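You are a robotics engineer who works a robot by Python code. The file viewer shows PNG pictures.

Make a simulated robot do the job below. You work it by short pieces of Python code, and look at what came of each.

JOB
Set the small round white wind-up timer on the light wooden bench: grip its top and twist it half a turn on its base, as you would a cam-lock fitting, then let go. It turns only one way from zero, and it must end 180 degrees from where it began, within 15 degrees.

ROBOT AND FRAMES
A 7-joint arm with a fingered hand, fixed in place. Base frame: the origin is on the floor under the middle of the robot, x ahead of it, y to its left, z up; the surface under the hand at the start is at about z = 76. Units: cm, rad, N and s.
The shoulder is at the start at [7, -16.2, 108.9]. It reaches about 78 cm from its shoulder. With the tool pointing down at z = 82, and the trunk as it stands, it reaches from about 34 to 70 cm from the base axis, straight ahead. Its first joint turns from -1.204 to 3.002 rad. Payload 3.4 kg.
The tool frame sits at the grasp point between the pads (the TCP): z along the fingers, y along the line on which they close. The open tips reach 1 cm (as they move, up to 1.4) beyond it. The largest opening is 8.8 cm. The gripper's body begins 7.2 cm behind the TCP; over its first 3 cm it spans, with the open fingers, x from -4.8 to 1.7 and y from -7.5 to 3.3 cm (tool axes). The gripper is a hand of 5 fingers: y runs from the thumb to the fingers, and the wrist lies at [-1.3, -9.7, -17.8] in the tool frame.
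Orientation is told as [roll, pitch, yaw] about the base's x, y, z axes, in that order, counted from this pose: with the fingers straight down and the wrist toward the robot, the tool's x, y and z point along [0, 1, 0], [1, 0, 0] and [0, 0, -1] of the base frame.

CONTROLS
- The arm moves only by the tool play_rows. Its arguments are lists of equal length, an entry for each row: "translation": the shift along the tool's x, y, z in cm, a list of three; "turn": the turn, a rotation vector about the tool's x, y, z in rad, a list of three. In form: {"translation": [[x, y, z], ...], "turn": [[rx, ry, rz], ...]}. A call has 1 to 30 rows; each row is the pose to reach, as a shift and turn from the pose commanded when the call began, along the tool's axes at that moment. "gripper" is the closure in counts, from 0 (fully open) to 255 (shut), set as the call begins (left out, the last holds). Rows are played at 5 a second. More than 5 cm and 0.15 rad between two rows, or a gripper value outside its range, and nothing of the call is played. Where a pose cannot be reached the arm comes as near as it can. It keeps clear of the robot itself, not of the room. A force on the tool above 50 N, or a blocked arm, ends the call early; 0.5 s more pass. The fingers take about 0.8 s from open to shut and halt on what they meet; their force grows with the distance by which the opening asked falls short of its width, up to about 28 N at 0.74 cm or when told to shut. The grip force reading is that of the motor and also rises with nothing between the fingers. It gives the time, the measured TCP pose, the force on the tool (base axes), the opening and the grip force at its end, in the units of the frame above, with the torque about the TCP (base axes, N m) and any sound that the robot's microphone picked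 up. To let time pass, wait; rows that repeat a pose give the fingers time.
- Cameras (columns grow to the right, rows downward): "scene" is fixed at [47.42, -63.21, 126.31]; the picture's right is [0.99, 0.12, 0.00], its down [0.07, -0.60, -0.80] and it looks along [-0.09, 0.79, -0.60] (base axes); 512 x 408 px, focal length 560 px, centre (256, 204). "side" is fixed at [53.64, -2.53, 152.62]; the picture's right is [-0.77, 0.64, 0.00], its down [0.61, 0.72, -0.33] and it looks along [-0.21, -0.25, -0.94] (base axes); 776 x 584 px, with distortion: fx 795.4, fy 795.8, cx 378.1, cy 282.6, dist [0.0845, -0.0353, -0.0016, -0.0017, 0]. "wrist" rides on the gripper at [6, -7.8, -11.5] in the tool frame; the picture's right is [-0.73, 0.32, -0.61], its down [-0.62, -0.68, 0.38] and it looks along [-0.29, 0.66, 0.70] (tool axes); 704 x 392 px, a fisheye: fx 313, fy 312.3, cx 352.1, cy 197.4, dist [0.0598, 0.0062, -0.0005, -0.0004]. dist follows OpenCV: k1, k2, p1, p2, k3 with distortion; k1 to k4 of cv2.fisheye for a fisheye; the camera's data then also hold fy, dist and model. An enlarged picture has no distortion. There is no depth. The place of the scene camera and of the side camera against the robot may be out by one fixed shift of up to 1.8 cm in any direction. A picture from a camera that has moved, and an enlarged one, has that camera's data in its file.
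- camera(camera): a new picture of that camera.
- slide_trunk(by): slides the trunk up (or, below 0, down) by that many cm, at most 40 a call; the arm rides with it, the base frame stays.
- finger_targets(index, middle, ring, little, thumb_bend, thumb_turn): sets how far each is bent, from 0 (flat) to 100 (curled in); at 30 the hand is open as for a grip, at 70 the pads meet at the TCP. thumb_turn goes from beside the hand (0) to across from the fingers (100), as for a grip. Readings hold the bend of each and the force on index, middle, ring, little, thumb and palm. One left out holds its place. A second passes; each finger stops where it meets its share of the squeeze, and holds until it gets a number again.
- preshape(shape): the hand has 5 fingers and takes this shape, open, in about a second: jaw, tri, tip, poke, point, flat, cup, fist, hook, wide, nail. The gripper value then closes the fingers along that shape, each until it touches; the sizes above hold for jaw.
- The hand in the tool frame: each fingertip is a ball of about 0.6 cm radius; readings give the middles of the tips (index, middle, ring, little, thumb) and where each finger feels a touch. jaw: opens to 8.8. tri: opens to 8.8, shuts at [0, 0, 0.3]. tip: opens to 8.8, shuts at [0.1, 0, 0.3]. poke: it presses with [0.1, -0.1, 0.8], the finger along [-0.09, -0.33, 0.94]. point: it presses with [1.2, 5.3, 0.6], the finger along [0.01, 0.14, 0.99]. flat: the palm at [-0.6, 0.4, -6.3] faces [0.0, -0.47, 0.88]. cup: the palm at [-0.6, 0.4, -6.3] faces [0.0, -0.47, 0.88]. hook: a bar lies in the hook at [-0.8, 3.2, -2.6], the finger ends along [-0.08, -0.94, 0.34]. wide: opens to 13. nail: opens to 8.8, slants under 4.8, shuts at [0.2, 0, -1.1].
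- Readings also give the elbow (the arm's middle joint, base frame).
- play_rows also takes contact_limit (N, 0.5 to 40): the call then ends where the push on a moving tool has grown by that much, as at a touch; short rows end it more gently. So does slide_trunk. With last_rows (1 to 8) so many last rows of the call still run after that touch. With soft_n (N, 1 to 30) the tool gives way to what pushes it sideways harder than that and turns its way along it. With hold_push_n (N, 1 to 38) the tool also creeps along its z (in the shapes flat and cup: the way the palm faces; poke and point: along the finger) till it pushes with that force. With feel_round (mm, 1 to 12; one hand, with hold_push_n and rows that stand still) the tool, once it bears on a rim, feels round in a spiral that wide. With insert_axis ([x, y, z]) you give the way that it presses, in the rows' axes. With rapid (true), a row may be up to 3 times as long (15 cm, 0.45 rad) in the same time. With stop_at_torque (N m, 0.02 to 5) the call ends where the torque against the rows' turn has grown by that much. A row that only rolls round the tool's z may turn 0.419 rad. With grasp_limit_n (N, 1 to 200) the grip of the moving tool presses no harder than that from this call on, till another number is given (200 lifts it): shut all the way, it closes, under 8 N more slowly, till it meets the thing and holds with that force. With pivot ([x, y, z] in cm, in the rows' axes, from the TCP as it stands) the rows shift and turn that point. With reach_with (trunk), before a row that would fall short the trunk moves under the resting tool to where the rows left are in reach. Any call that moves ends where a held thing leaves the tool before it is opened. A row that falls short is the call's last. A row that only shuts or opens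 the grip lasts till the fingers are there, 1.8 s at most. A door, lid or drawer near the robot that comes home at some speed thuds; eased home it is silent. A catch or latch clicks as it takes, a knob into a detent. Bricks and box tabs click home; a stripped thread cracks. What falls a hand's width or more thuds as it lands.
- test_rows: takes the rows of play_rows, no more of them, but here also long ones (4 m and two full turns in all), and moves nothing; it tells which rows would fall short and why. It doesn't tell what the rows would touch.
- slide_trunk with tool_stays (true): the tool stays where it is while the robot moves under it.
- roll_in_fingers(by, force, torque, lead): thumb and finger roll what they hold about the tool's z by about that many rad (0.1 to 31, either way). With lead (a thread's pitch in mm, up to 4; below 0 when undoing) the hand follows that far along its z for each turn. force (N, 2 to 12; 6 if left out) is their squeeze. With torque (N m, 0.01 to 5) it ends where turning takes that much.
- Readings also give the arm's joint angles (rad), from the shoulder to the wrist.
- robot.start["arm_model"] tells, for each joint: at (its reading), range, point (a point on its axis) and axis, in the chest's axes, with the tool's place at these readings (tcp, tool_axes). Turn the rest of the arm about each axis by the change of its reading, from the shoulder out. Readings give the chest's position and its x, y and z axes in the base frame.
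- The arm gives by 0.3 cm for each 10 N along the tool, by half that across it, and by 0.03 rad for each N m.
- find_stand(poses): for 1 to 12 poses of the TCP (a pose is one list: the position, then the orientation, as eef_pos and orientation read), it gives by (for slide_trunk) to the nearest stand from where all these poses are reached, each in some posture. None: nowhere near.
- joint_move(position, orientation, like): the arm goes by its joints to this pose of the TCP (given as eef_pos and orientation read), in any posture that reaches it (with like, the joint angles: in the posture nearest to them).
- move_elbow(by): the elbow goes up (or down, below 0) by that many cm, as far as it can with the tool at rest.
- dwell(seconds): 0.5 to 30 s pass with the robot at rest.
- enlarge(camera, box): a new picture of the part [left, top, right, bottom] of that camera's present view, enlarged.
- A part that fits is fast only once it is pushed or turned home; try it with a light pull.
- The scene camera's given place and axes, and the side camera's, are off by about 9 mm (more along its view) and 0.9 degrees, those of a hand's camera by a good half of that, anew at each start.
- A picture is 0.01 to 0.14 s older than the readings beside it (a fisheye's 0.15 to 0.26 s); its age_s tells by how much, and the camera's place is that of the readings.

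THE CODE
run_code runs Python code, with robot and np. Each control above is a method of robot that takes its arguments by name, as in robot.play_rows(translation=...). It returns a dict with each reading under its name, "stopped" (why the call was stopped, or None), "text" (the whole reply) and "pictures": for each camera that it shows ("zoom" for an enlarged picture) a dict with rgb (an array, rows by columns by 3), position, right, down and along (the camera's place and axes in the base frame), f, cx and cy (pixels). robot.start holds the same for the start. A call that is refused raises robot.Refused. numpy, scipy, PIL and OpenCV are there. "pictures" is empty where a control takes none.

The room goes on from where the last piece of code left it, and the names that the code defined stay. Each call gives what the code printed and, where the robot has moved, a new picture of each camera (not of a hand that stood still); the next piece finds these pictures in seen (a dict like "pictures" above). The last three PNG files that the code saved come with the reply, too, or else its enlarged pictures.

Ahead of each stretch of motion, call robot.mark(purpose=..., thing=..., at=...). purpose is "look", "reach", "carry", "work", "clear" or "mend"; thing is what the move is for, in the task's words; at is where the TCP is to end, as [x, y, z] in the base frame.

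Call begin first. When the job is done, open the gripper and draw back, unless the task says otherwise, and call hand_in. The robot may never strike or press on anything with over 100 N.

Request:
begin()

```text
The code runs in /workdir/runs/start0.
t: 0.0
eef_pos: [54.77, -1.12, 95.69]
orientation: [0.002, 0.001, -0.002]
ft_force: [-0.8, -1.1, 0.2]
moment: [0.01, -0.03, -0.04]
width: 8.75
gripper_force: 0.1
shape: jaw
bend: [30.0, 30.0, 30.0, 30.0, 30.0, 97.0]
finger forces: [0.0, 0.0, 0.0, 0.0, 0.0, 0.0]
fingertips: [[0.49, 4.86, 0.13], [-0.92, 5.0, 0.32], [-2.29, 4.99, 0.02], [-3.65, 4.88, -1.63], [-0.03, -5.05, 0.04]]
joint angles: [1.897, 0.419, -1.843, 1.768, -1.955, 1.251, -1.688]
elbow: [35.15, -26.12, 117.54]
trunk travel left (down, up): [-57.5, 36.5]
chest position: [0.06, -0.11, 108.82]
chest axes: [[1.0, -0.0002, -0.001], [0.0002, 1.0, 0.0011], [0.001, -0.0011, 1.0]]
at 0 s; pictures: scene, wrist, side
```

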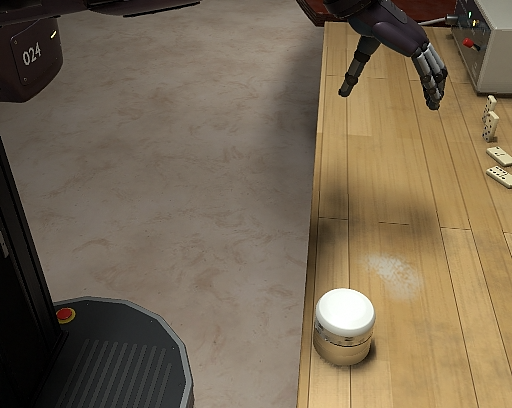

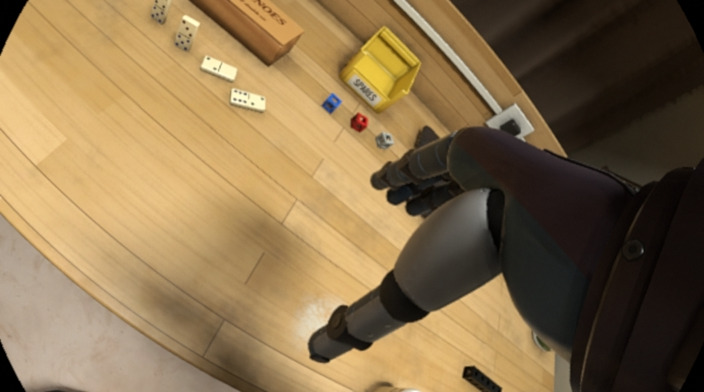

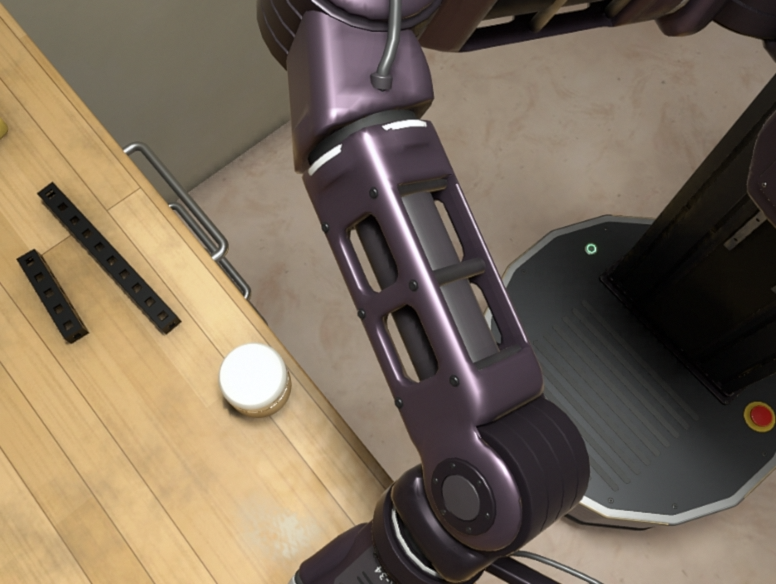

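```python
print(robot.start.keys())
print(robot.start["arm_model"])
for k,p in robot.start["pictures"].items():
    print(k,{a:b for a,b in p.items() if a!='rgb'})
a=robot.enlarge(camera="scene",box=[300,280,390,375])
b=robot.enlarge(camera="side",box=[205,330,305,430])
for r in (a,b):
    for k,p in r["pictures"].items():
        print(k,p['rgb'].shape,{a:b for a,b in p.items() if a!='rgb'})
```

```text
dict_keys(['stopped', 'text', 't', 'eef_pos', 'orientation', 'ft_force', 'moment', 'width', 'gripper_force', 'shape', 'bend', 'finger forces', 'fingertips', 'joint angles', 'elbow', 'trunk travel left (down, up)', 'chest position', 'chest axes', 'pictures', 'arm_model'])
{'at': [1.89752, 0.4194, -1.84307, 1.76802, -1.95477, 1.2507, -1.68791], 'range': [[-1.15192, 2.96706], [-0.40143, 2.56563], [-2.56563, 2.56563], [0.03491, 2.51327], [-2.86234, 2.86234], [-1.41372, 1.41372], [-3.00197, 3.00197]], 'point': [[6.89, -9.39, 0.02], [6.89, -16.04, 0.03], [14.9, -19.81, 2.76], [34.91, -26.1, 8.76], [39.92, -18.88, 7.97], [44.88, -2.15, 4.69], [48.2, -2.16, 0.3]], 'axis': [[0.0, -1.0, 0.0011], [0.322, -0.0011, -0.9467], [0.8647, -0.4069, 0.2945], [-0.2064, 0.2468, 0.9468], [0.2796, 0.9422, -0.1846], [-0.7921, 0.1177, -0.5989], [0.603, -0.0012, -0.7977]], 'slides': [False, False, False, False, False, False, False], 'tcp': [54.6, -0.92, -13.08], 'tool_axes': [[0.0014, 1.0, -0.0005], [1.0, -0.0014, 0.0015], [0.0015, -0.0005, -1.0]]}
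scene {'position': array([ 47.42, -63.21, 126.31]), 'right': array([0.9929, 0.119 , 0.    ]), 'down': array([ 0.072 , -0.6006, -0.7963]), 'along': array([-0.0948,  0.7907, -0.6049]), 'f': 560.5, 'cx': 256.0, 'cy': 204.0, 'age_s': 0.12}
wrist {'position': array([ 46.98,   4.73, 107.09]), 'right': array([ 0.3216, -0.728 ,  0.6054]), 'down': array([-0.6834, -0.621 , -0.3837]), 'along': array([ 0.6553, -0.2903, -0.6972]), 'f': 313.0, 'cx': 352.1, 'cy': 197.4, 'fy': 312.3, 'dist': array([ 0.0598,  0.0062, -0.0005, -0.0004]), 'model': 'fisheye', 'age_s': 0.172}
side {'position': array([ 53.64,  -2.53, 152.62]), 'right': array([-0.7662,  0.6426,  0.    ]), 'down': array([ 0.6072,  0.7241, -0.3271]), 'along': array([-0.2102, -0.2507, -0.945 ]), 'f': 795.4, 'cx': 378.1, 'cy': 282.6, 'fy': 795.8, 'dist': array([ 0.0845, -0.0353, -0.0016, -0.0017,  0.    ]), 'model': 'radial', 'age_s': 0.122}
zoom (408, 512, 3) {'position': array([ 47.42, -63.21, 126.31]), 'right': array([0.9929, 0.119 , 0.    ]), 'down': array([ 0.072 , -0.6006, -0.7963]), 'along': array([-0.0948,  0.7907, -0.6049]), 'f': 2407.1, 'cx': -126.2, 'cy': -326.4, 'age_s': 0.12}
zoom (584, 776, 3) {'position': array([ 53.64,  -2.53, 152.62]), 'right': array([-0.7662,  0.6426,  0.    ]), 'down': array([ 0.6072,  0.7241, -0.3271]), 'along': array([-0.2102, -0.2507, -0.945 ]), 'f': 4657.3, 'cx': 1105.1, 'cy': -276.7, 'age_s': 0.122}
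at 0 s; pictures: 002_zoom.png, 003_zoom.png
```

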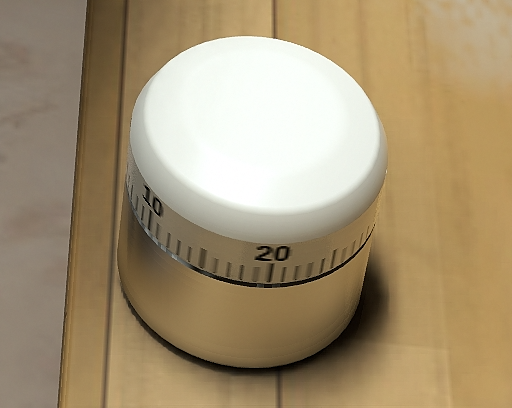

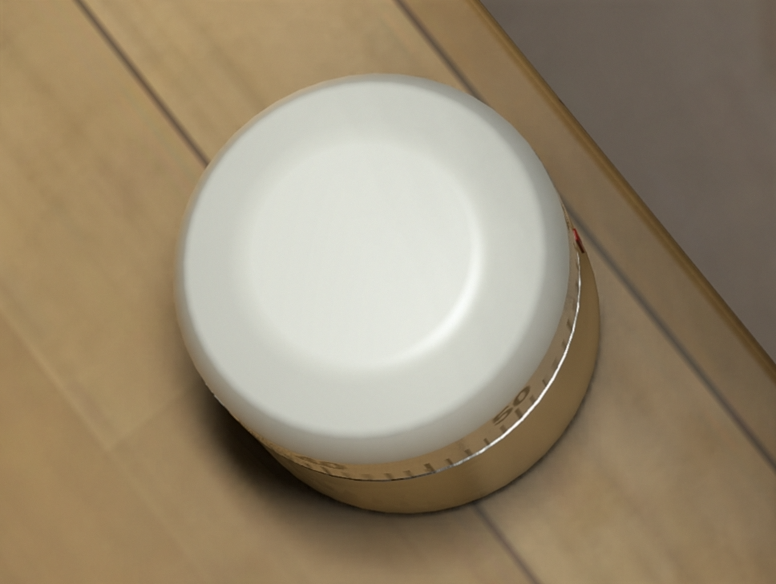

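```python
import cv2
from PIL import Image
A=a["pictures"]["zoom"];B=b["pictures"]["zoom"]
def ray(p,u,v):
    d=p['along']+p['right']*(u-p['cx'])/p['f']+p['down']*(v-p['cy'])/p['f']
    return p['position'],d/np.linalg.norm(d)
def proj(p,X):
    d=np.atleast_2d(X)-p['position']
    z=d@p['along']
    return np.c_[p['cx']+p['f']*(d@p['right'])/z,p['cy']+p['f']*(d@p['down'])/z]
def tri(rs):
    M=np.zeros((3,3));v=np.zeros(3)
    for o,d in rs:
        P=np.eye(3)-np.outer(d,d);M+=P;v+=P@o
    X=np.linalg.solve(M,v)
    return X,[np.linalg.norm(np.cross(X-o,d)) for o,d in rs]
print(tri([ray(A,260,120),ray(B,362,254)]))
def atz(p,u,v,z):
    o,d=ray(p,u,v);return o+d*(z-o[2])/d[2]
def circ(P):
    P=np.array(P)[:,:2]
    s=np.linalg.lstsq(np.c_[2*P,np.ones(len(P))],(P**2).sum(1),rcond=None)[0]
    return s[:2],np.sqrt(s[2]+s[0]**2+s[1]**2)
botA=[(122,290),(140,322),(170,346),(210,363),(250,368),(290,362),(330,342),(355,312)]
botB=[(300,482),(340,503),(400,513),(460,503),(520,472),(570,415),(597,345)]
for z in (75,76,77):
    print(z,circ([atz(A,*q,z) for q in botA]),circ([atz(B,*q,z) for q in botB]))
seamA=[(128,200),(145,232),(170,256),(215,277),(265,286),(310,280),(350,260),(372,235)]
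seamB=[(300,465),(350,478),(400,479),(450,467),(500,438),(550,380),(575,320),(580,270)]
for z in (78,79,80):
    print(z,circ([atz(A,*q,z) for q in seamA]),circ([atz(B,*q,z) for q in seamB]))
c=robot.enlarge(camera="side",box=[265,355,305,405])
c=robot.enlarge(camera="scene",box=[300,0,480,130])
```

```text
(array([ 52.15207912, -22.00706691,  81.89777648]), [np.float64(0.13813396903969444), np.float64(0.13813396903971015)])
75 (array([ 52.06902766, -20.89065416]), np.float64(3.241723817414554)) (array([ 52.26282116, -22.44087259]), np.float64(3.181019277424233))
76 (array([ 51.978421 , -21.7154319]), np.float64(3.178544635628833)) (array([ 52.28056374, -22.18435529]), np.float64(3.1400373233220744))
77 (array([ 51.88781434, -22.54020964]), np.float64(3.1153654538443236)) (array([ 52.29830631, -21.92783799]), np.float64(3.0990553692192977))
78 (array([ 52.17787037, -20.5893214 ]), np.float64(3.3147342184662247)) (array([ 52.24897054, -22.4178245 ]), np.float64(3.157667731685455))
79 (array([ 52.07938413, -21.47155445]), np.float64(3.2461203865795163)) (array([ 52.26761205, -22.15130314]), np.float64(3.1153510909510977))
80 (array([ 51.98089789, -22.35378749]), np.float64(3.1775065546921994)) (array([ 52.28625356, -21.88478177]), np.float64(3.0730344502133975))
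at 0 s; pictures: 004_zoom.png, 005_zoom.png
```

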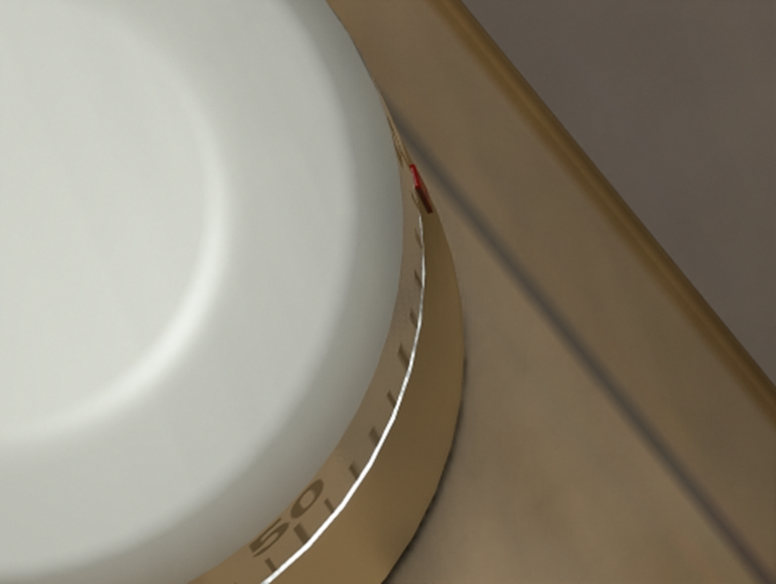

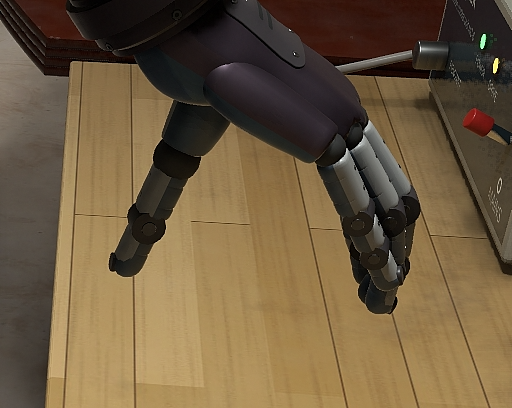

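```python
from scipy.spatial.transform import Rotation as Rot
from scipy.optimize import least_squares
am=robot.start["arm_model"]
R0=np.array([[0,1,0],[1,0,0],[0,0,-1.]]).T
def Rof(o): return Rot.from_euler('xyz',o).as_matrix()@R0
q0=np.array(am['at']);rng=np.array(am['range']);pts=np.array(am['point']);axs=np.array(am['axis']);axs/=np.linalg.norm(axs,axis=1)[:,None]
chest=np.array(robot.start['chest position'])
def fk(q,dz=0):
    R=np.eye(3);t=np.zeros(3);J=[]
    for i in range(7):
        J.append(R@pts[i]+t+chest+[0,0,dz])
        Ri=Rot.from_rotvec(axs[i]*(q[i]-q0[i])).as_matrix()
        t=t+R@(pts[i]-Ri@pts[i]);R=R@Ri
    return R@np.array(am['tcp'])+t+chest+[0,0,dz],R@np.array(am['tool_axes']).T,J
print(fk(q0)[:2])
def ik(p,R,qs,dz=0,w=0.02):
    mid=rng.mean(1);half=(rng[:,1]-rng[:,0])/2
    def f(q):
        P,Q,_=fk(q,dz)
        return np.r_[(P-p),30*Rot.from_matrix(Q@R.T).as_rotvec(),w*(q-qs),0.1*((q-mid)/half)**5]
    s=least_squares(f,np.clip(qs,rng[:,0]+.02,rng[:,1]-.02),bounds=(rng[:,0]+.01,rng[:,1]-.01))
    return s.x,np.linalg.norm(s.fun[:6])
G=np.array([52.1,-22,81.2])
for dz in (0,10,20):
    print('dz',dz)
    for seq in (range(0,181,20),range(0,-121,-20)):
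        q=q0.copy()
        for y in seq:
            q,e=ik(G,Rof([0,0,np.radians(y)]),q,dz)
            print(y,np.round(q,2),round(e,2),np.round(fk(q,dz)[2][3],0))
for y0 in (90,105,120,135):
    print(y0,robot.find_stand(poses=[[*G,0,0,float(np.radians(y0-k*30))] for k in range(7)])['text'])
```

```text
(array([54.66, -1.03, 95.74]), array([[ 1.4e-03,  1.0e+00,  1.5e-03],
       [ 1.0e+00, -1.4e-03, -5.0e-04],
       [-5.0e-04,  1.5e-03, -1.0e+00]]))
dz 0
0 [ 1.47  1.04 -1.79  1.92 -2.35  0.97 -1.95] 0.0 [ 25. -41. 106.]
20 [ 1.51  1.08 -1.84  1.84 -2.09  0.71 -2.47] 0.0 [ 24. -42. 107.]
40 [ 1.96  0.9  -2.52  1.77 -1.57  0.26 -2.99] 1.36 [ 27. -39. 115.]
60 [ 1.96  0.88 -2.56  1.86 -1.81  0.19 -2.99] 7.01 [ 27. -39. 115.]
80 [ 1.9   0.84 -2.56  1.9  -2.08  0.13 -2.99] 12.42 [ 28. -38. 114.]
100 [ 1.46  0.49 -2.56  0.51 -2.85 -1.4  -2.22] 10.68 [ 35. -29. 103.]
120 [ 1.47  0.48 -2.56  0.6  -2.85 -1.4  -2.46] 14.59 [ 35. -29. 104.]
140 [ 1.47  0.45 -2.56  0.64 -2.85 -1.4  -2.7 ] 19.88 [ 35. -28. 104.]
160 [ 1.45  0.42 -2.56  0.65 -2.85 -1.4  -2.95] 25.74 [ 35. -27. 103.]
180 [ 1.53  0.36 -2.56  0.73 -2.85 -1.4  -2.99] 32.1 [ 36. -25. 105.]
0 [ 1.47  1.04 -1.79  1.92 -2.35  0.97 -1.95] 0.0 [ 25. -41. 106.]
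-20 [ 1.65  0.91 -2.03  1.94 -2.38  1.15 -1.47] 0.0 [ 28. -39. 109.]
-40 [ 1.82  0.72 -2.28  1.89 -2.22  1.24 -1.05] 0.0 [ 31. -35. 113.]
-60 [ 1.89  0.54 -2.42  1.78 -1.96  1.28 -0.76] 0.0 [ 34. -30. 115.]
-80 [ 1.9   0.4  -2.49  1.62 -1.67  1.31 -0.58] 0.0 [ 35. -27. 116.]
-100 [ 1.89  0.3  -2.55  1.43 -1.38  1.36 -0.47] 0.0 [ 36. -24. 116.]
-120 [ 1.85  0.3  -2.56  1.31 -1.19  1.4  -0.31] 1.6 [ 36. -24. 115.]
dz 10
0 [ 1.12  0.95 -1.65  1.74 -2.59  0.85 -1.91] 0.0 [ 25. -40. 110.]
20 [ 1.23  0.98 -1.79  1.66 -2.32  0.54 -2.37] 0.0 [ 25. -40. 112.]
40 [ 1.68  0.78 -2.56  1.56 -1.6   0.02 -2.99] 0.73 [ 30. -37. 119.]
60 [ 1.6   0.74 -2.56  1.34 -2.85 -0.37 -2.  ] 2.59 [ 31. -36. 117.]
80 [ 1.48  0.63 -2.56  1.02 -2.85 -0.77 -2.2 ] 5.15 [ 33. -33. 114.]
100 [ 1.19  0.39 -2.56  0.23 -2.85 -1.4  -2.29] 6.89 [ 33. -26. 106.]
120 [ 1.21  0.4  -2.56  0.33 -2.85 -1.4  -2.57] 11.48 [ 33. -27. 106.]
140 [ 1.19  0.39 -2.56  0.35 -2.85 -1.4  -2.84] 17.2 [ 33. -26. 106.]
160 [ 1.17  0.35 -2.56  0.33 -2.85 -1.4  -2.99] 23.47 [ 33. -25. 105.]
180 [ 1.23  0.3  -2.56  0.39 -2.85 -1.4  -2.99] 31.1 [ 34. -24. 106.]
0 [ 1.12  0.95 -1.65  1.74 -2.59  0.85 -1.91] 0.0 [ 25. -40. 110.]
-20 [ 1.31  0.85 -1.92  1.76 -2.61  1.06 -1.41] 0.0 [ 28. -38. 112.]
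-40 [ 1.48  0.69 -2.17  1.71 -2.44  1.2  -0.99] 0.0 [ 32. -34. 115.]
-60 [ 1.57  0.52 -2.32  1.6  -2.16  1.25 -0.71] 0.0 [ 35. -30. 117.]
-80 [ 1.59  0.39 -2.4   1.44 -1.86  1.29 -0.54] 0.0 [ 36. -26. 117.]
-100 [ 1.58  0.29 -2.45  1.23 -1.55  1.33 -0.44] 0.0 [ 37. -23. 117.]
-120 [ 1.55  0.22 -2.51  0.99 -1.25  1.4  -0.37] 0.0 [ 37. -21. 116.]
dz 20
0 [ 0.77  0.79 -1.41  1.43 -2.76  0.69 -1.99] 0.0 [ 24. -36. 112.]
20 [ 0.94  0.82 -1.67  1.34 -2.45  0.37 -2.39] 0.0 [ 25. -37. 115.]
40 [ 1.32  0.66 -2.42  1.19 -2.44 -0.14 -2.21] 0.0 [ 31. -34. 121.]
60 [ 1.32  0.56 -2.55  0.97 -2.73 -0.5  -2.07] 0.0 [ 33. -31. 120.]
80 [ 1.19  0.44 -2.56  0.57 -2.85 -0.92 -2.16] 1.03 [ 33. -28. 116.]
100 [ 0.99  0.31 -2.56  0.04 -2.85 -1.35 -2.35] 3.94 [ 31. -24. 110.]
120 [ 0.97  0.31 -2.56  0.04 -2.85 -1.4  -2.63] 9.07 [ 30. -24. 110.]
140 [ 0.94  0.31 -2.56  0.07 -2.85 -1.4  -2.93] 14.91 [ 30. -24. 109.]
160 [ 0.94  0.27 -2.56  0.04 -2.85 -1.4  -2.99] 21.72 [ 30. -23. 109.]
180 [ 0.95  0.23 -2.56  0.04 -2.85 -1.4  -2.99] 30.2 [ 30. -22. 109.]
0 [ 0.77  0.79 -1.41  1.43 -2.76  0.69 -1.99] 0.0 [ 24. -36. 112.]
-20 [ 1.08  0.71 -1.91  1.45 -2.78  0.89 -1.31] 0.0 [ 29. -34. 116.]
-40 [ 1.19  0.58 -2.09  1.39 -2.59  1.06 -0.97] 0.0 [ 32. -31. 117.]
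-60 [ 1.23  0.45 -2.17  1.27 -2.33  1.18 -0.76] 0.0 [ 34. -28. 118.]
-80 [ 1.25  0.33 -2.23  1.08 -2.03  1.24 -0.62] 0.0 [ 35. -24. 118.]
-100 [ 1.23  0.21 -2.28  0.81 -1.72  1.29 -0.56] 0.0 [ 35. -21. 117.]
-120 [ 1.1   0.01 -2.43  0.22 -1.29  1.4  -0.68] 0.1 [ 34. -15. 113.]
90 by: 0.0
105 by: -10.0
120 by: 0.0
135 by: None
at 0 s; pictures: scene, wrist, side
```

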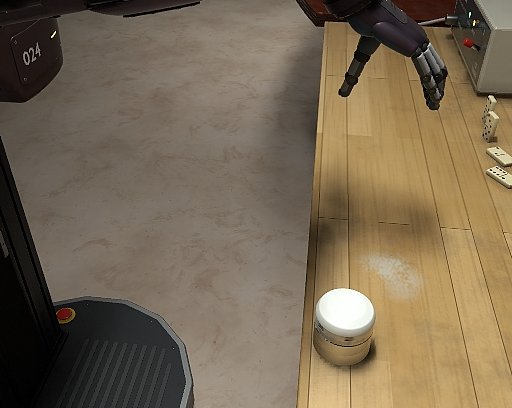

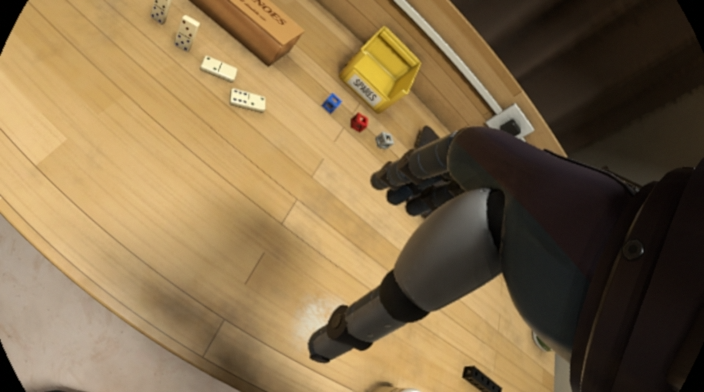

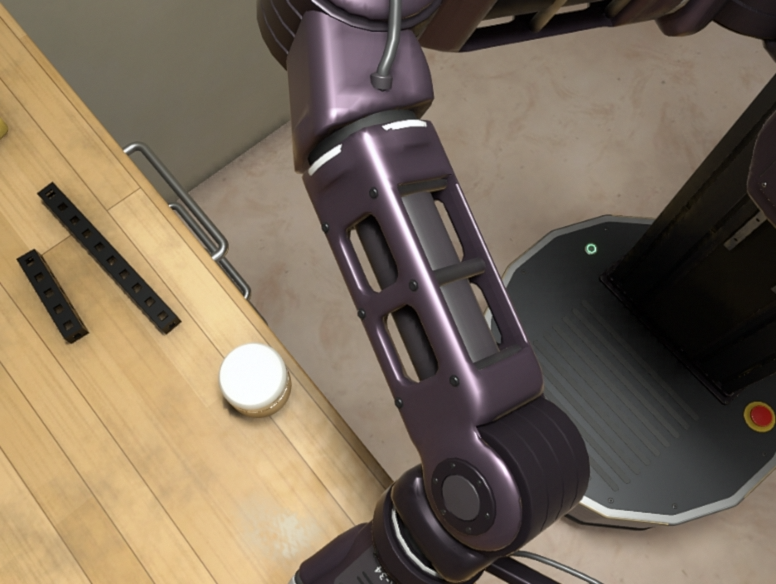

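```python
def marg(q): return np.min(np.minimum(q-rng[:,0],rng[:,1]-q))
qf=np.array([1.47,1.04,-1.79,1.92,0.79,-0.97,1.19])
for dz in (0,10):
    print('dz',dz)
    for seq in (range(0,151,15),range(0,-121,-15)):
        q=qf.copy()
        for y in seq:
            q,e=ik(G,Rof([0,0,np.radians(y)]),q,dz)
            print(y,np.round(q,2),round(e,2),np.round(fk(q,dz)[2][3],0),round(marg(q),2))
```

```text
dz 0
0 [ 1.41  1.04 -1.72  1.92  0.79 -0.99  1.16] 0.0 [ 25. -41. 106.] 0.42
15 [ 1.31  1.09 -1.58  1.87  0.96 -0.85  0.74] 0.0 [ 23. -42. 104.] 0.56
30 [ 1.24  1.09 -1.47  1.78  1.23 -0.78  0.25] 0.0 [ 23. -42. 104.] 0.64
45 [ 1.2   1.07 -1.4   1.67  1.54 -0.8  -0.26] 0.0 [ 23. -42. 103.] 0.61
60 [ 1.22  1.03 -1.4   1.54  1.8  -0.9  -0.7 ] 0.0 [ 24. -41. 103.] 0.51
75 [ 1.31  0.96 -1.51  1.39  2.03 -1.02 -1.09] 0.0 [ 26. -40. 104.] 0.39
90 [ 1.43  0.87 -1.7   1.23  2.23 -1.15 -1.43] 0.0 [ 29. -38. 106.] 0.26
105 [ 1.54  0.76 -1.92  1.07  2.41 -1.29 -1.76] 0.0 [ 31. -35. 107.] 0.12
120 [ 1.65  0.59 -2.27  0.91  2.68 -1.4  -2.11] 0.01 [ 34. -32. 109.] 0.01
135 [ 1.75  0.48 -2.56  0.94  2.84 -1.4  -2.39] 1.54 [ 35. -29. 111.] 0.01
150 [ 1.77  0.46 -2.56  1.02  2.72 -1.4  -2.53] 3.13 [ 35. -28. 112.] 0.01
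0 [ 1.41  1.04 -1.72  1.92  0.79 -0.99  1.16] 0.0 [ 25. -41. 106.] 0.42
-15 [ 1.57  0.96 -1.92  1.94  0.75 -1.13  1.54] 0.0 [ 27. -40. 108.] 0.29
-30 [ 1.73  0.83 -2.15  1.92  0.82 -1.22  1.89] 0.0 [ 30. -37. 111.] 0.2
-45 [ 1.84  0.68 -2.31  1.87  0.98 -1.26  2.17] 0.0 [ 32. -34. 114.] 0.15
-60 [ 1.88  0.55 -2.41  1.78  1.18 -1.29  2.38] 0.0 [ 34. -31. 115.] 0.13
-75 [ 1.9   0.44 -2.47  1.67  1.4  -1.31  2.52] 0.0 [ 35. -28. 116.] 0.09
-90 [ 1.9   0.35 -2.52  1.53  1.62 -1.33  2.62] 0.0 [ 36. -25. 116.] 0.04
-105 [ 1.87  0.29 -2.56  1.38  1.82 -1.38  2.7 ] 0.0 [ 36. -23. 116.] 0.01
-120 [ 1.85  0.3  -2.56  1.31  1.95 -1.4   2.83] 1.6 [ 36. -24. 115.] 0.01
dz 10
0 [ 1.08  0.95 -1.6   1.74  0.56 -0.86  1.2 ] 0.0 [ 25. -40. 109.] 0.55
15 [ 1.01  0.99 -1.49  1.69  0.75 -0.69  0.77] 0.0 [ 24. -40. 109.] 0.72
30 [ 0.98  0.99 -1.42  1.6   1.1  -0.6   0.21] 0.0 [ 23. -40. 108.] 0.82
45 [ 0.92  0.96 -1.29  1.48  1.48 -0.67 -0.41] 0.0 [ 23. -40. 107.] 0.75
60 [ 0.91  0.9  -1.22  1.34  1.72 -0.83 -0.88] 0.0 [ 24. -39. 107.] 0.58
75 [ 1.01  0.84 -1.32  1.18  1.93 -0.98 -1.26] 0.0 [ 27. -37. 107.] 0.44
90 [ 1.15  0.75 -1.53  1.    2.15 -1.12 -1.6 ] 0.0 [ 29. -35. 109.] 0.3
105 [ 1.26  0.63 -1.77  0.79  2.34 -1.27 -1.92] 0.0 [ 32. -32. 110.] 0.14
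120 [ 1.38  0.43 -2.35  0.55  2.82 -1.4  -2.32] 0.04 [ 35. -27. 111.] 0.01
135 [ 1.45  0.39 -2.51  0.64  2.85 -1.4  -2.51] 1.53 [ 36. -26. 113.] 0.01
150 [ 1.49  0.35 -2.56  0.71  2.76 -1.4  -2.66] 2.67 [ 36. -25. 114.] 0.01
0 [ 1.08  0.95 -1.6   1.74  0.56 -0.86  1.2 ] 0.0 [ 25. -40. 109.] 0.55
-15 [ 1.15  0.9  -1.7   1.76  0.5  -1.05  1.54] 0.0 [ 26. -39. 110.] 0.36
-30 [ 1.34  0.79 -1.96  1.74  0.58 -1.17  1.9 ] 0.0 [ 30. -36. 112.] 0.24
-45 [ 1.48  0.66 -2.17  1.68  0.75 -1.24  2.2 ] 0.0 [ 33. -33. 115.] 0.17
-60 [ 1.55  0.53 -2.29  1.6   0.97 -1.27  2.42] 0.0 [ 35. -30. 116.] 0.14
-75 [ 1.58  0.43 -2.37  1.48  1.2  -1.29  2.57] 0.0 [ 36. -27. 117.] 0.12
-90 [ 1.59  0.34 -2.42  1.34  1.43 -1.31  2.66] 0.0 [ 37. -25. 117.] 0.11
-105 [ 1.58  0.27 -2.47  1.18  1.67 -1.34  2.72] 0.0 [ 37. -23. 117.] 0.07
-120 [ 1.55  0.21 -2.52  0.99  1.9  -1.39  2.77] 0.0 [ 37. -21. 116.] 0.02
at 0 s; pictures: none, as the robot has not moved
```

```python
H=np.array([52.1,-22,89.5]);Y0=np.radians(100)
qh,e=ik(H,Rof([0,0,Y0]),np.array([1.5,0.8,-1.85,1.12,2.35,-1.25,-1.65]))
print(np.round(qh,2),e)
for s in np.linspace(0,1,11):
    P,Q,J=fk(q0+(qh-q0)*s)
    print(round(s,1),np.round(P,1),np.round(Q[:,2],2),'cam',np.round(P+Q@[6,-7.8,-11.5],0),'wrist',np.round(J[5],0))
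for z in (86,88,90):
  for y in (90,95,100):
    q,e=ik([52.1,-22,z],Rof([0,0,np.radians(y)]),qh);print(z,y,np.round(q,2),round(e,2))
st=robot.start
tips=np.array(st['eef_pos'])+np.array(st['fingertips'])@Rof(st['orientation']).T
C=c['pictures']['zoom']
print(tips);uv=proj(C,tips);print(uv)
im=cv2.resize(C['rgb'],None,fx=2,fy=2,interpolation=cv2.INTER_CUBIC)
for (u,v),t in zip(uv,tips):
    cv2.circle(im,(int(2*u),int(2*v)),int(2*0.6*C['f']/((t-C['position'])@C['along'])),(0,255,0),1)
Image.fromarray(im).save('o1.png')
def projf(p,X):
    d=np.atleast_2d(X)-p['position']
    x,y,z=d@p['right'],d@p['down'],d@p['along']
    r=np.hypot(x,y);th=np.arctan2(r,z);k=p['dist']
    td=th*(1+k[0]*th**2+k[1]*th**4+k[2]*th**6+k[3]*th**8)
    return np.c_[p['cx']+p['f']*td*x/r,p['cy']+p['fy']*td*y/r]
W=st['pictures']['wrist'];uv=projf(W,tips);print(uv)
im=cv2.resize(W['rgb'],None,fx=2,fy=2,interpolation=cv2.INTER_CUBIC)
for (u,v),t in zip(uv,tips):
    cv2.circle(im,(int(2*u),int(2*v)),int(2*0.6*313/np.linalg.norm(t-W['position'])),(0,255,0),1)
Image.fromarray(im).save('o2.png')
```

```text
[ 1.76  0.82 -1.99  1.19  2.46 -1.31 -1.58] 0.0011718476028635373
0.0 [54.7 -1.  95.7] [ 0. -0. -1.] cam [ 47.   5. 107.] wrist [ 45.  -2. 114.]
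0.1 [50.4  3.4 94.8] [-0.32  0.38 -0.87] cam [ 48.   5. 110.] wrist [ 47.  -4. 113.]
0.2 [49.4  7.7 98.6] [-0.42  0.75 -0.5 ] cam [ 51.   3. 113.] wrist [ 49.  -7. 113.]
0.3 [ 53.2   9.2 104.7] [-0.24  0.97 -0.05] cam [ 55.  -2. 115.] wrist [ 50.  -9. 112.]
0.4 [ 60.5   6.  109.7] [0.17 0.93 0.32] cam [ 60.  -8. 115.] wrist [ 52. -12. 112.]
0.5 [ 68.2  -1.8 110.6] [0.62 0.64 0.46] cam [ 63. -16. 113.] wrist [ 53. -15. 111.]
0.6 [ 72.8 -11.7 106.7] [0.93 0.21 0.31] cam [ 62. -23. 108.] wrist [ 54. -18. 110.]
0.7 [ 72.2 -20.3  99.6] [ 0.98 -0.18 -0.07] cam [ 59. -27. 104.] wrist [ 55. -21. 110.]
0.8 [ 66.9 -24.9  92.4] [ 0.77 -0.38 -0.52] cam [ 55. -30. 100.] wrist [ 55. -25. 109.]
0.9 [ 59.3 -24.9  88.4] [ 0.39 -0.3  -0.87] cam [ 51. -30. 100.] wrist [ 55. -28. 108.]
1.0 [ 52.1 -22.   89.5] [ 0. -0. -1.] cam [ 48. -31. 101.] wrist [ 55. -31. 107.]
86 90 [ 1.6   0.89 -1.81  1.28  2.3  -1.18 -1.39] 0.0
86 95 [ 1.63  0.86 -1.87  1.23  2.36 -1.23 -1.5 ] 0.0
86 100 [ 1.66  0.82 -1.93  1.18  2.42 -1.28 -1.61] 0.0
88 90 [ 1.66  0.9  -1.85  1.29  2.33 -1.2  -1.37] 0.0
88 95 [ 1.69  0.86 -1.91  1.24  2.39 -1.25 -1.48] 0.0
88 100 [ 1.72  0.82 -1.97  1.19  2.44 -1.3  -1.59] 0.0
90 90 [ 1.73  0.9  -1.88  1.3   2.36 -1.22 -1.36] 0.0
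90 95 [ 1.75  0.86 -1.94  1.25  2.41 -1.27 -1.47] 0.0
90 100 [ 1.78  0.82 -2.    1.19  2.47 -1.32 -1.58] 0.0
[[59.63083935 -0.63946169 95.55612032]
 [59.76782695 -2.04935567 95.3631608 ]
 [59.75538304 -3.41993078 95.66043006]
 [59.64430399 -4.78300863 97.30781593]
 [49.71991273 -1.13981981 95.6549901 ]]
[[341.03622649 289.37651027]
 [347.4201591  309.35221154]
 [352.32199631 318.50228073]
 [361.12711741 297.10237935]
 [103.52173496 279.83348902]]
[[369.47943182 181.96399796]
 [384.92509073 196.90191308]
 [403.92987489 209.25807836]
 [439.00866488 214.58880562]
 [307.39970314 352.77021972]]
at 0 s; pictures: o1.png, o2.png
```

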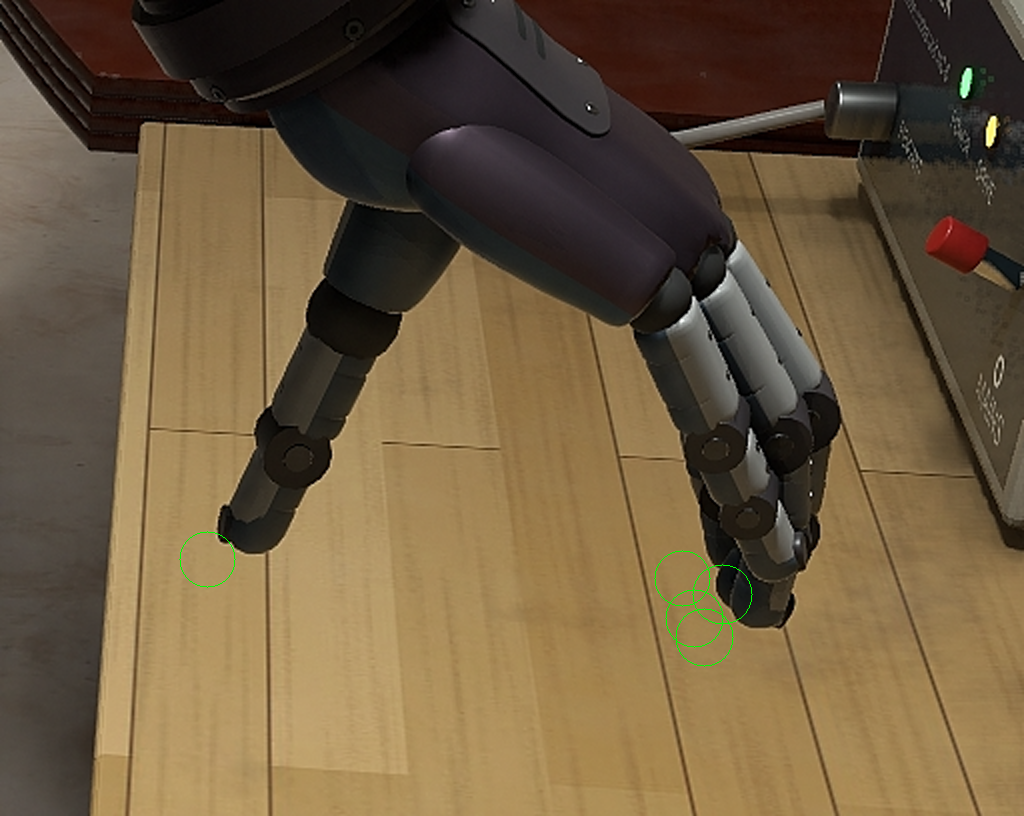

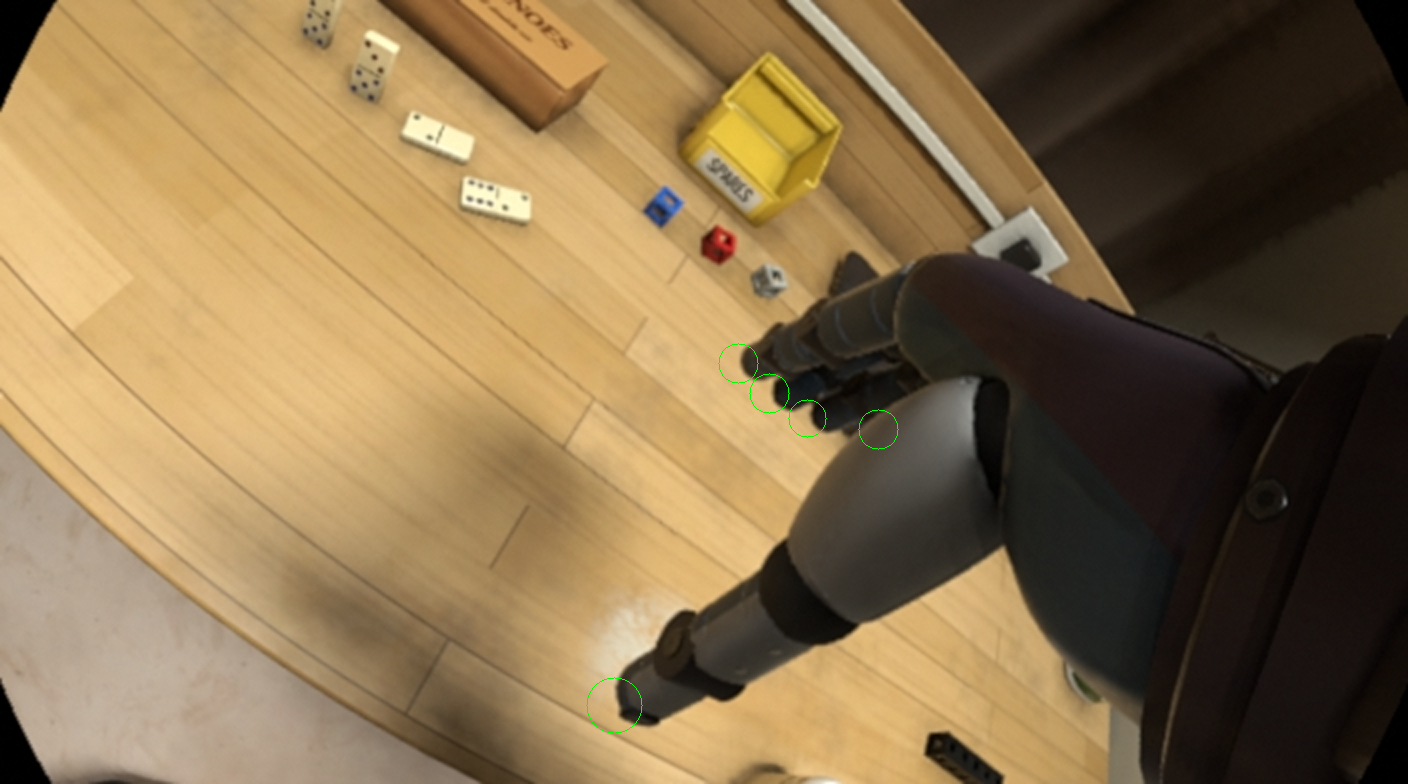

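```python
H=np.array([51.2,-22.4,88.5]);Y0=float(np.radians(97))
qh,e=ik(H,Rof([0,0,Y0]),qh);print(np.round(qh,2),e)
robot.mark(purpose="reach",thing="timer",at=H.tolist())
r=robot.preshape(shape="tri");print(r['text'])
try:
    r=robot.joint_move(position=H.tolist(),orientation=[0,0,Y0],like=qh.tolist());print(r['text'])
except robot.Refused as ex:
    print('refused',ex)
```

```text
[ 1.72  0.88 -1.94  1.27  2.4  -1.26 -1.51] 0.0007933021363669103
t: 0.9
eef_pos: [54.76, -1.13, 95.73]
orientation: [0.003, 0.003, -0.002]
ft_force: [0.6, 0.5, 0.1]
moment: [0.02, -0.03, 0.01]
width: 8.63
gripper_force: 0.0
shape: tri
bend: [31.0, 30.0, 92.0, 92.0, 30.0, 97.0]
finger forces: [0.0, 0.1, 0.0, 0.0, 0.0, 0.1]
fingertips: [[0.68, 4.9, 0.18], [-0.65, 4.99, 0.3], [-2.06, -0.52, -4.14], [-3.08, -0.67, -4.62], [-0.03, -5.05, 0.04]]
joint angles: [1.899, 0.421, -1.843, 1.768, -1.953, 1.25, -1.689]
elbow: [34.89, -26.31, 117.32]
trunk travel left (down, up): [-57.5, 36.5]
chest position: [0.06, -0.1, 108.82]
chest axes: [[1.0, 0.0, -0.001], [0.0, 1.0, 0.0011], [0.001, -0.0011, 1.0]]
t: 6.7
eef_pos: [51.19, -22.4, 88.49]
orientation: [0.004, -0.004, 1.694]
ft_force: [-0.4, 0.2, -0.1]
moment: [0.0, -0.04, -0.02]
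width: 8.63
gripper_force: 0.2
shape: tri
bend: [31.0, 30.0, 95.0, 96.0, 30.0, 97.0]
finger forces: [0.0, 0.0, 0.1, 0.0, 0.0, 0.1]
fingertips: [[0.68, 4.9, 0.18], [-0.65, 4.99, 0.3], [-2.09, -0.58, -4.57], [-3.11, -0.69, -5.11], [-0.03, -5.05, 0.04]]
joint angles: [1.71, 0.878, -1.939, 1.278, 2.4, -1.251, -1.511]
elbow: [28.75, -38.36, 111.56]
trunk travel left (down, up): [-57.5, 36.5]
chest position: [0.1, -0.32, 109.59]
chest axes: [[1.0, 0.0, -0.001], [0.0, 1.0, 0.002], [0.001, -0.002, 1.0]]
at 7 s; pictures: scene, wrist, side
```

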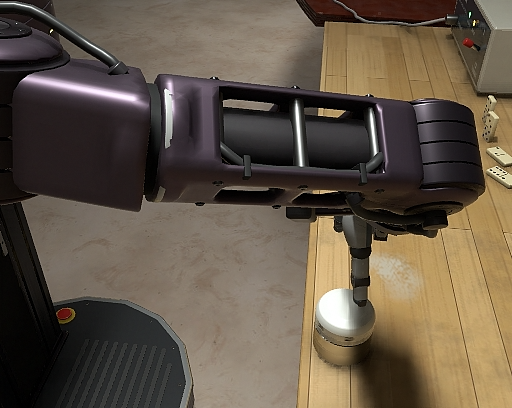

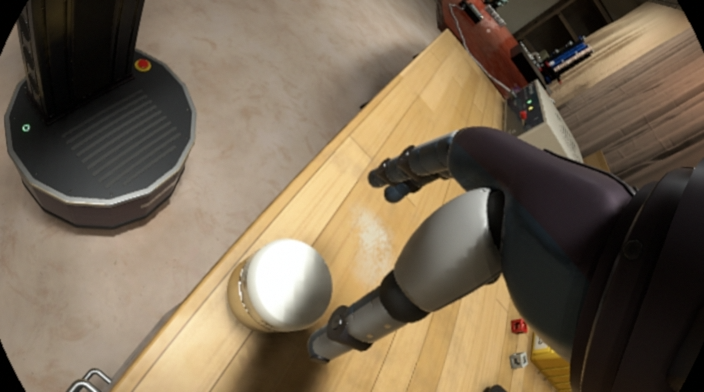

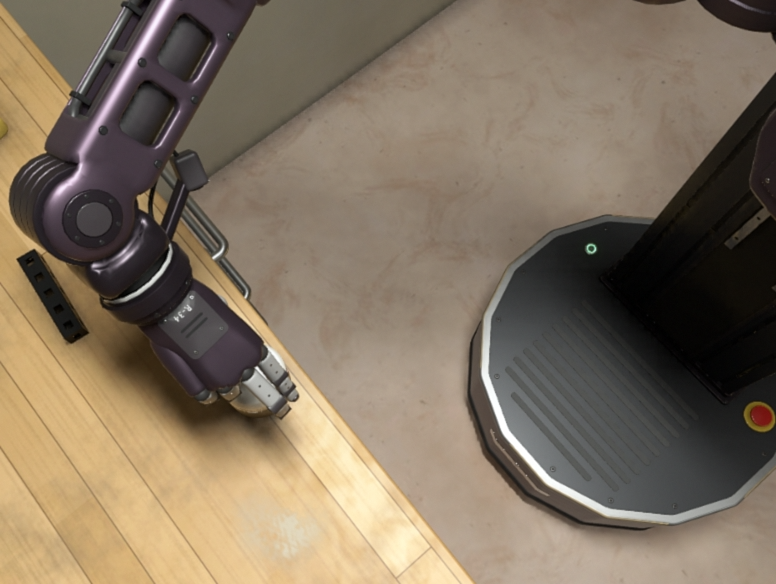

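```python
r1=r
tips1=np.array(r['eef_pos'])+np.array(r['fingertips'])@Rof(r['orientation']).T
print(tips1)
S1=robot.enlarge(camera="scene",box=[290,250,410,375])['pictures']['zoom']
D1=robot.enlarge(camera="side",box=[205,335,315,435])['pictures']['zoom']
W1=robot.enlarge(camera="wrist",box=[200,160,440,380])['pictures']['zoom']
def ov(C,tips,name,s=2):
    im=cv2.resize(C['rgb'],None,fx=s,fy=s,interpolation=cv2.INTER_CUBIC)
    for (u,v),t in zip(proj(C,tips),tips):
        cv2.circle(im,(int(s*u),int(s*v)),int(s*0.6*C['f']/((t-C['position'])@C['along'])),(0,255,0),1)
    Image.fromarray(im).save(name)
    print(name,C['rgb'].shape,np.round(proj(C,tips)*s))
ov(S1,tips1[[0,1,4]],'o1.png');ov(D1,tips1[[0,1,4]],'o2.png');ov(W1,tips1[[0,1,4]],'o3.png')
print({a:b for a,b in W1.items() if a!='rgb'})
```

```text
[[ 49.91219103 -17.62013158  88.3323228 ]
 [ 51.22050092 -17.36693066  88.20736477]
 [ 53.3558019  -22.73461791  93.04924698]
 [ 54.38398732 -22.72029614  93.58471838]
 [ 51.84019461 -27.40785469  88.4296807 ]]
o1.png (408, 512, 3) [[ 390. -111.]
 [ 471. -109.]
 [ 521.  346.]]
o2.png (584, 776, 3) [[1177.  506.]
 [1053.  656.]
 [ 130. -350.]]
o3.png (704, 704, 3) [[ 990.  182.]
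 [1066.  253.]
 [ 683. 1114.]]
{'position': array([ 46.18, -30.94,  99.93]), 'right': array([0.6841, 0.4063, 0.6058]), 'down': array([ 0.6998, -0.5996, -0.3882]), 'along': array([ 0.2055,  0.6895, -0.6945]), 'f': 785.9, 'cx': 454.2, 'cy': 129.1, 'age_s': 0.169}
at 7 s; pictures: o1.png, o2.png, o3.png
```

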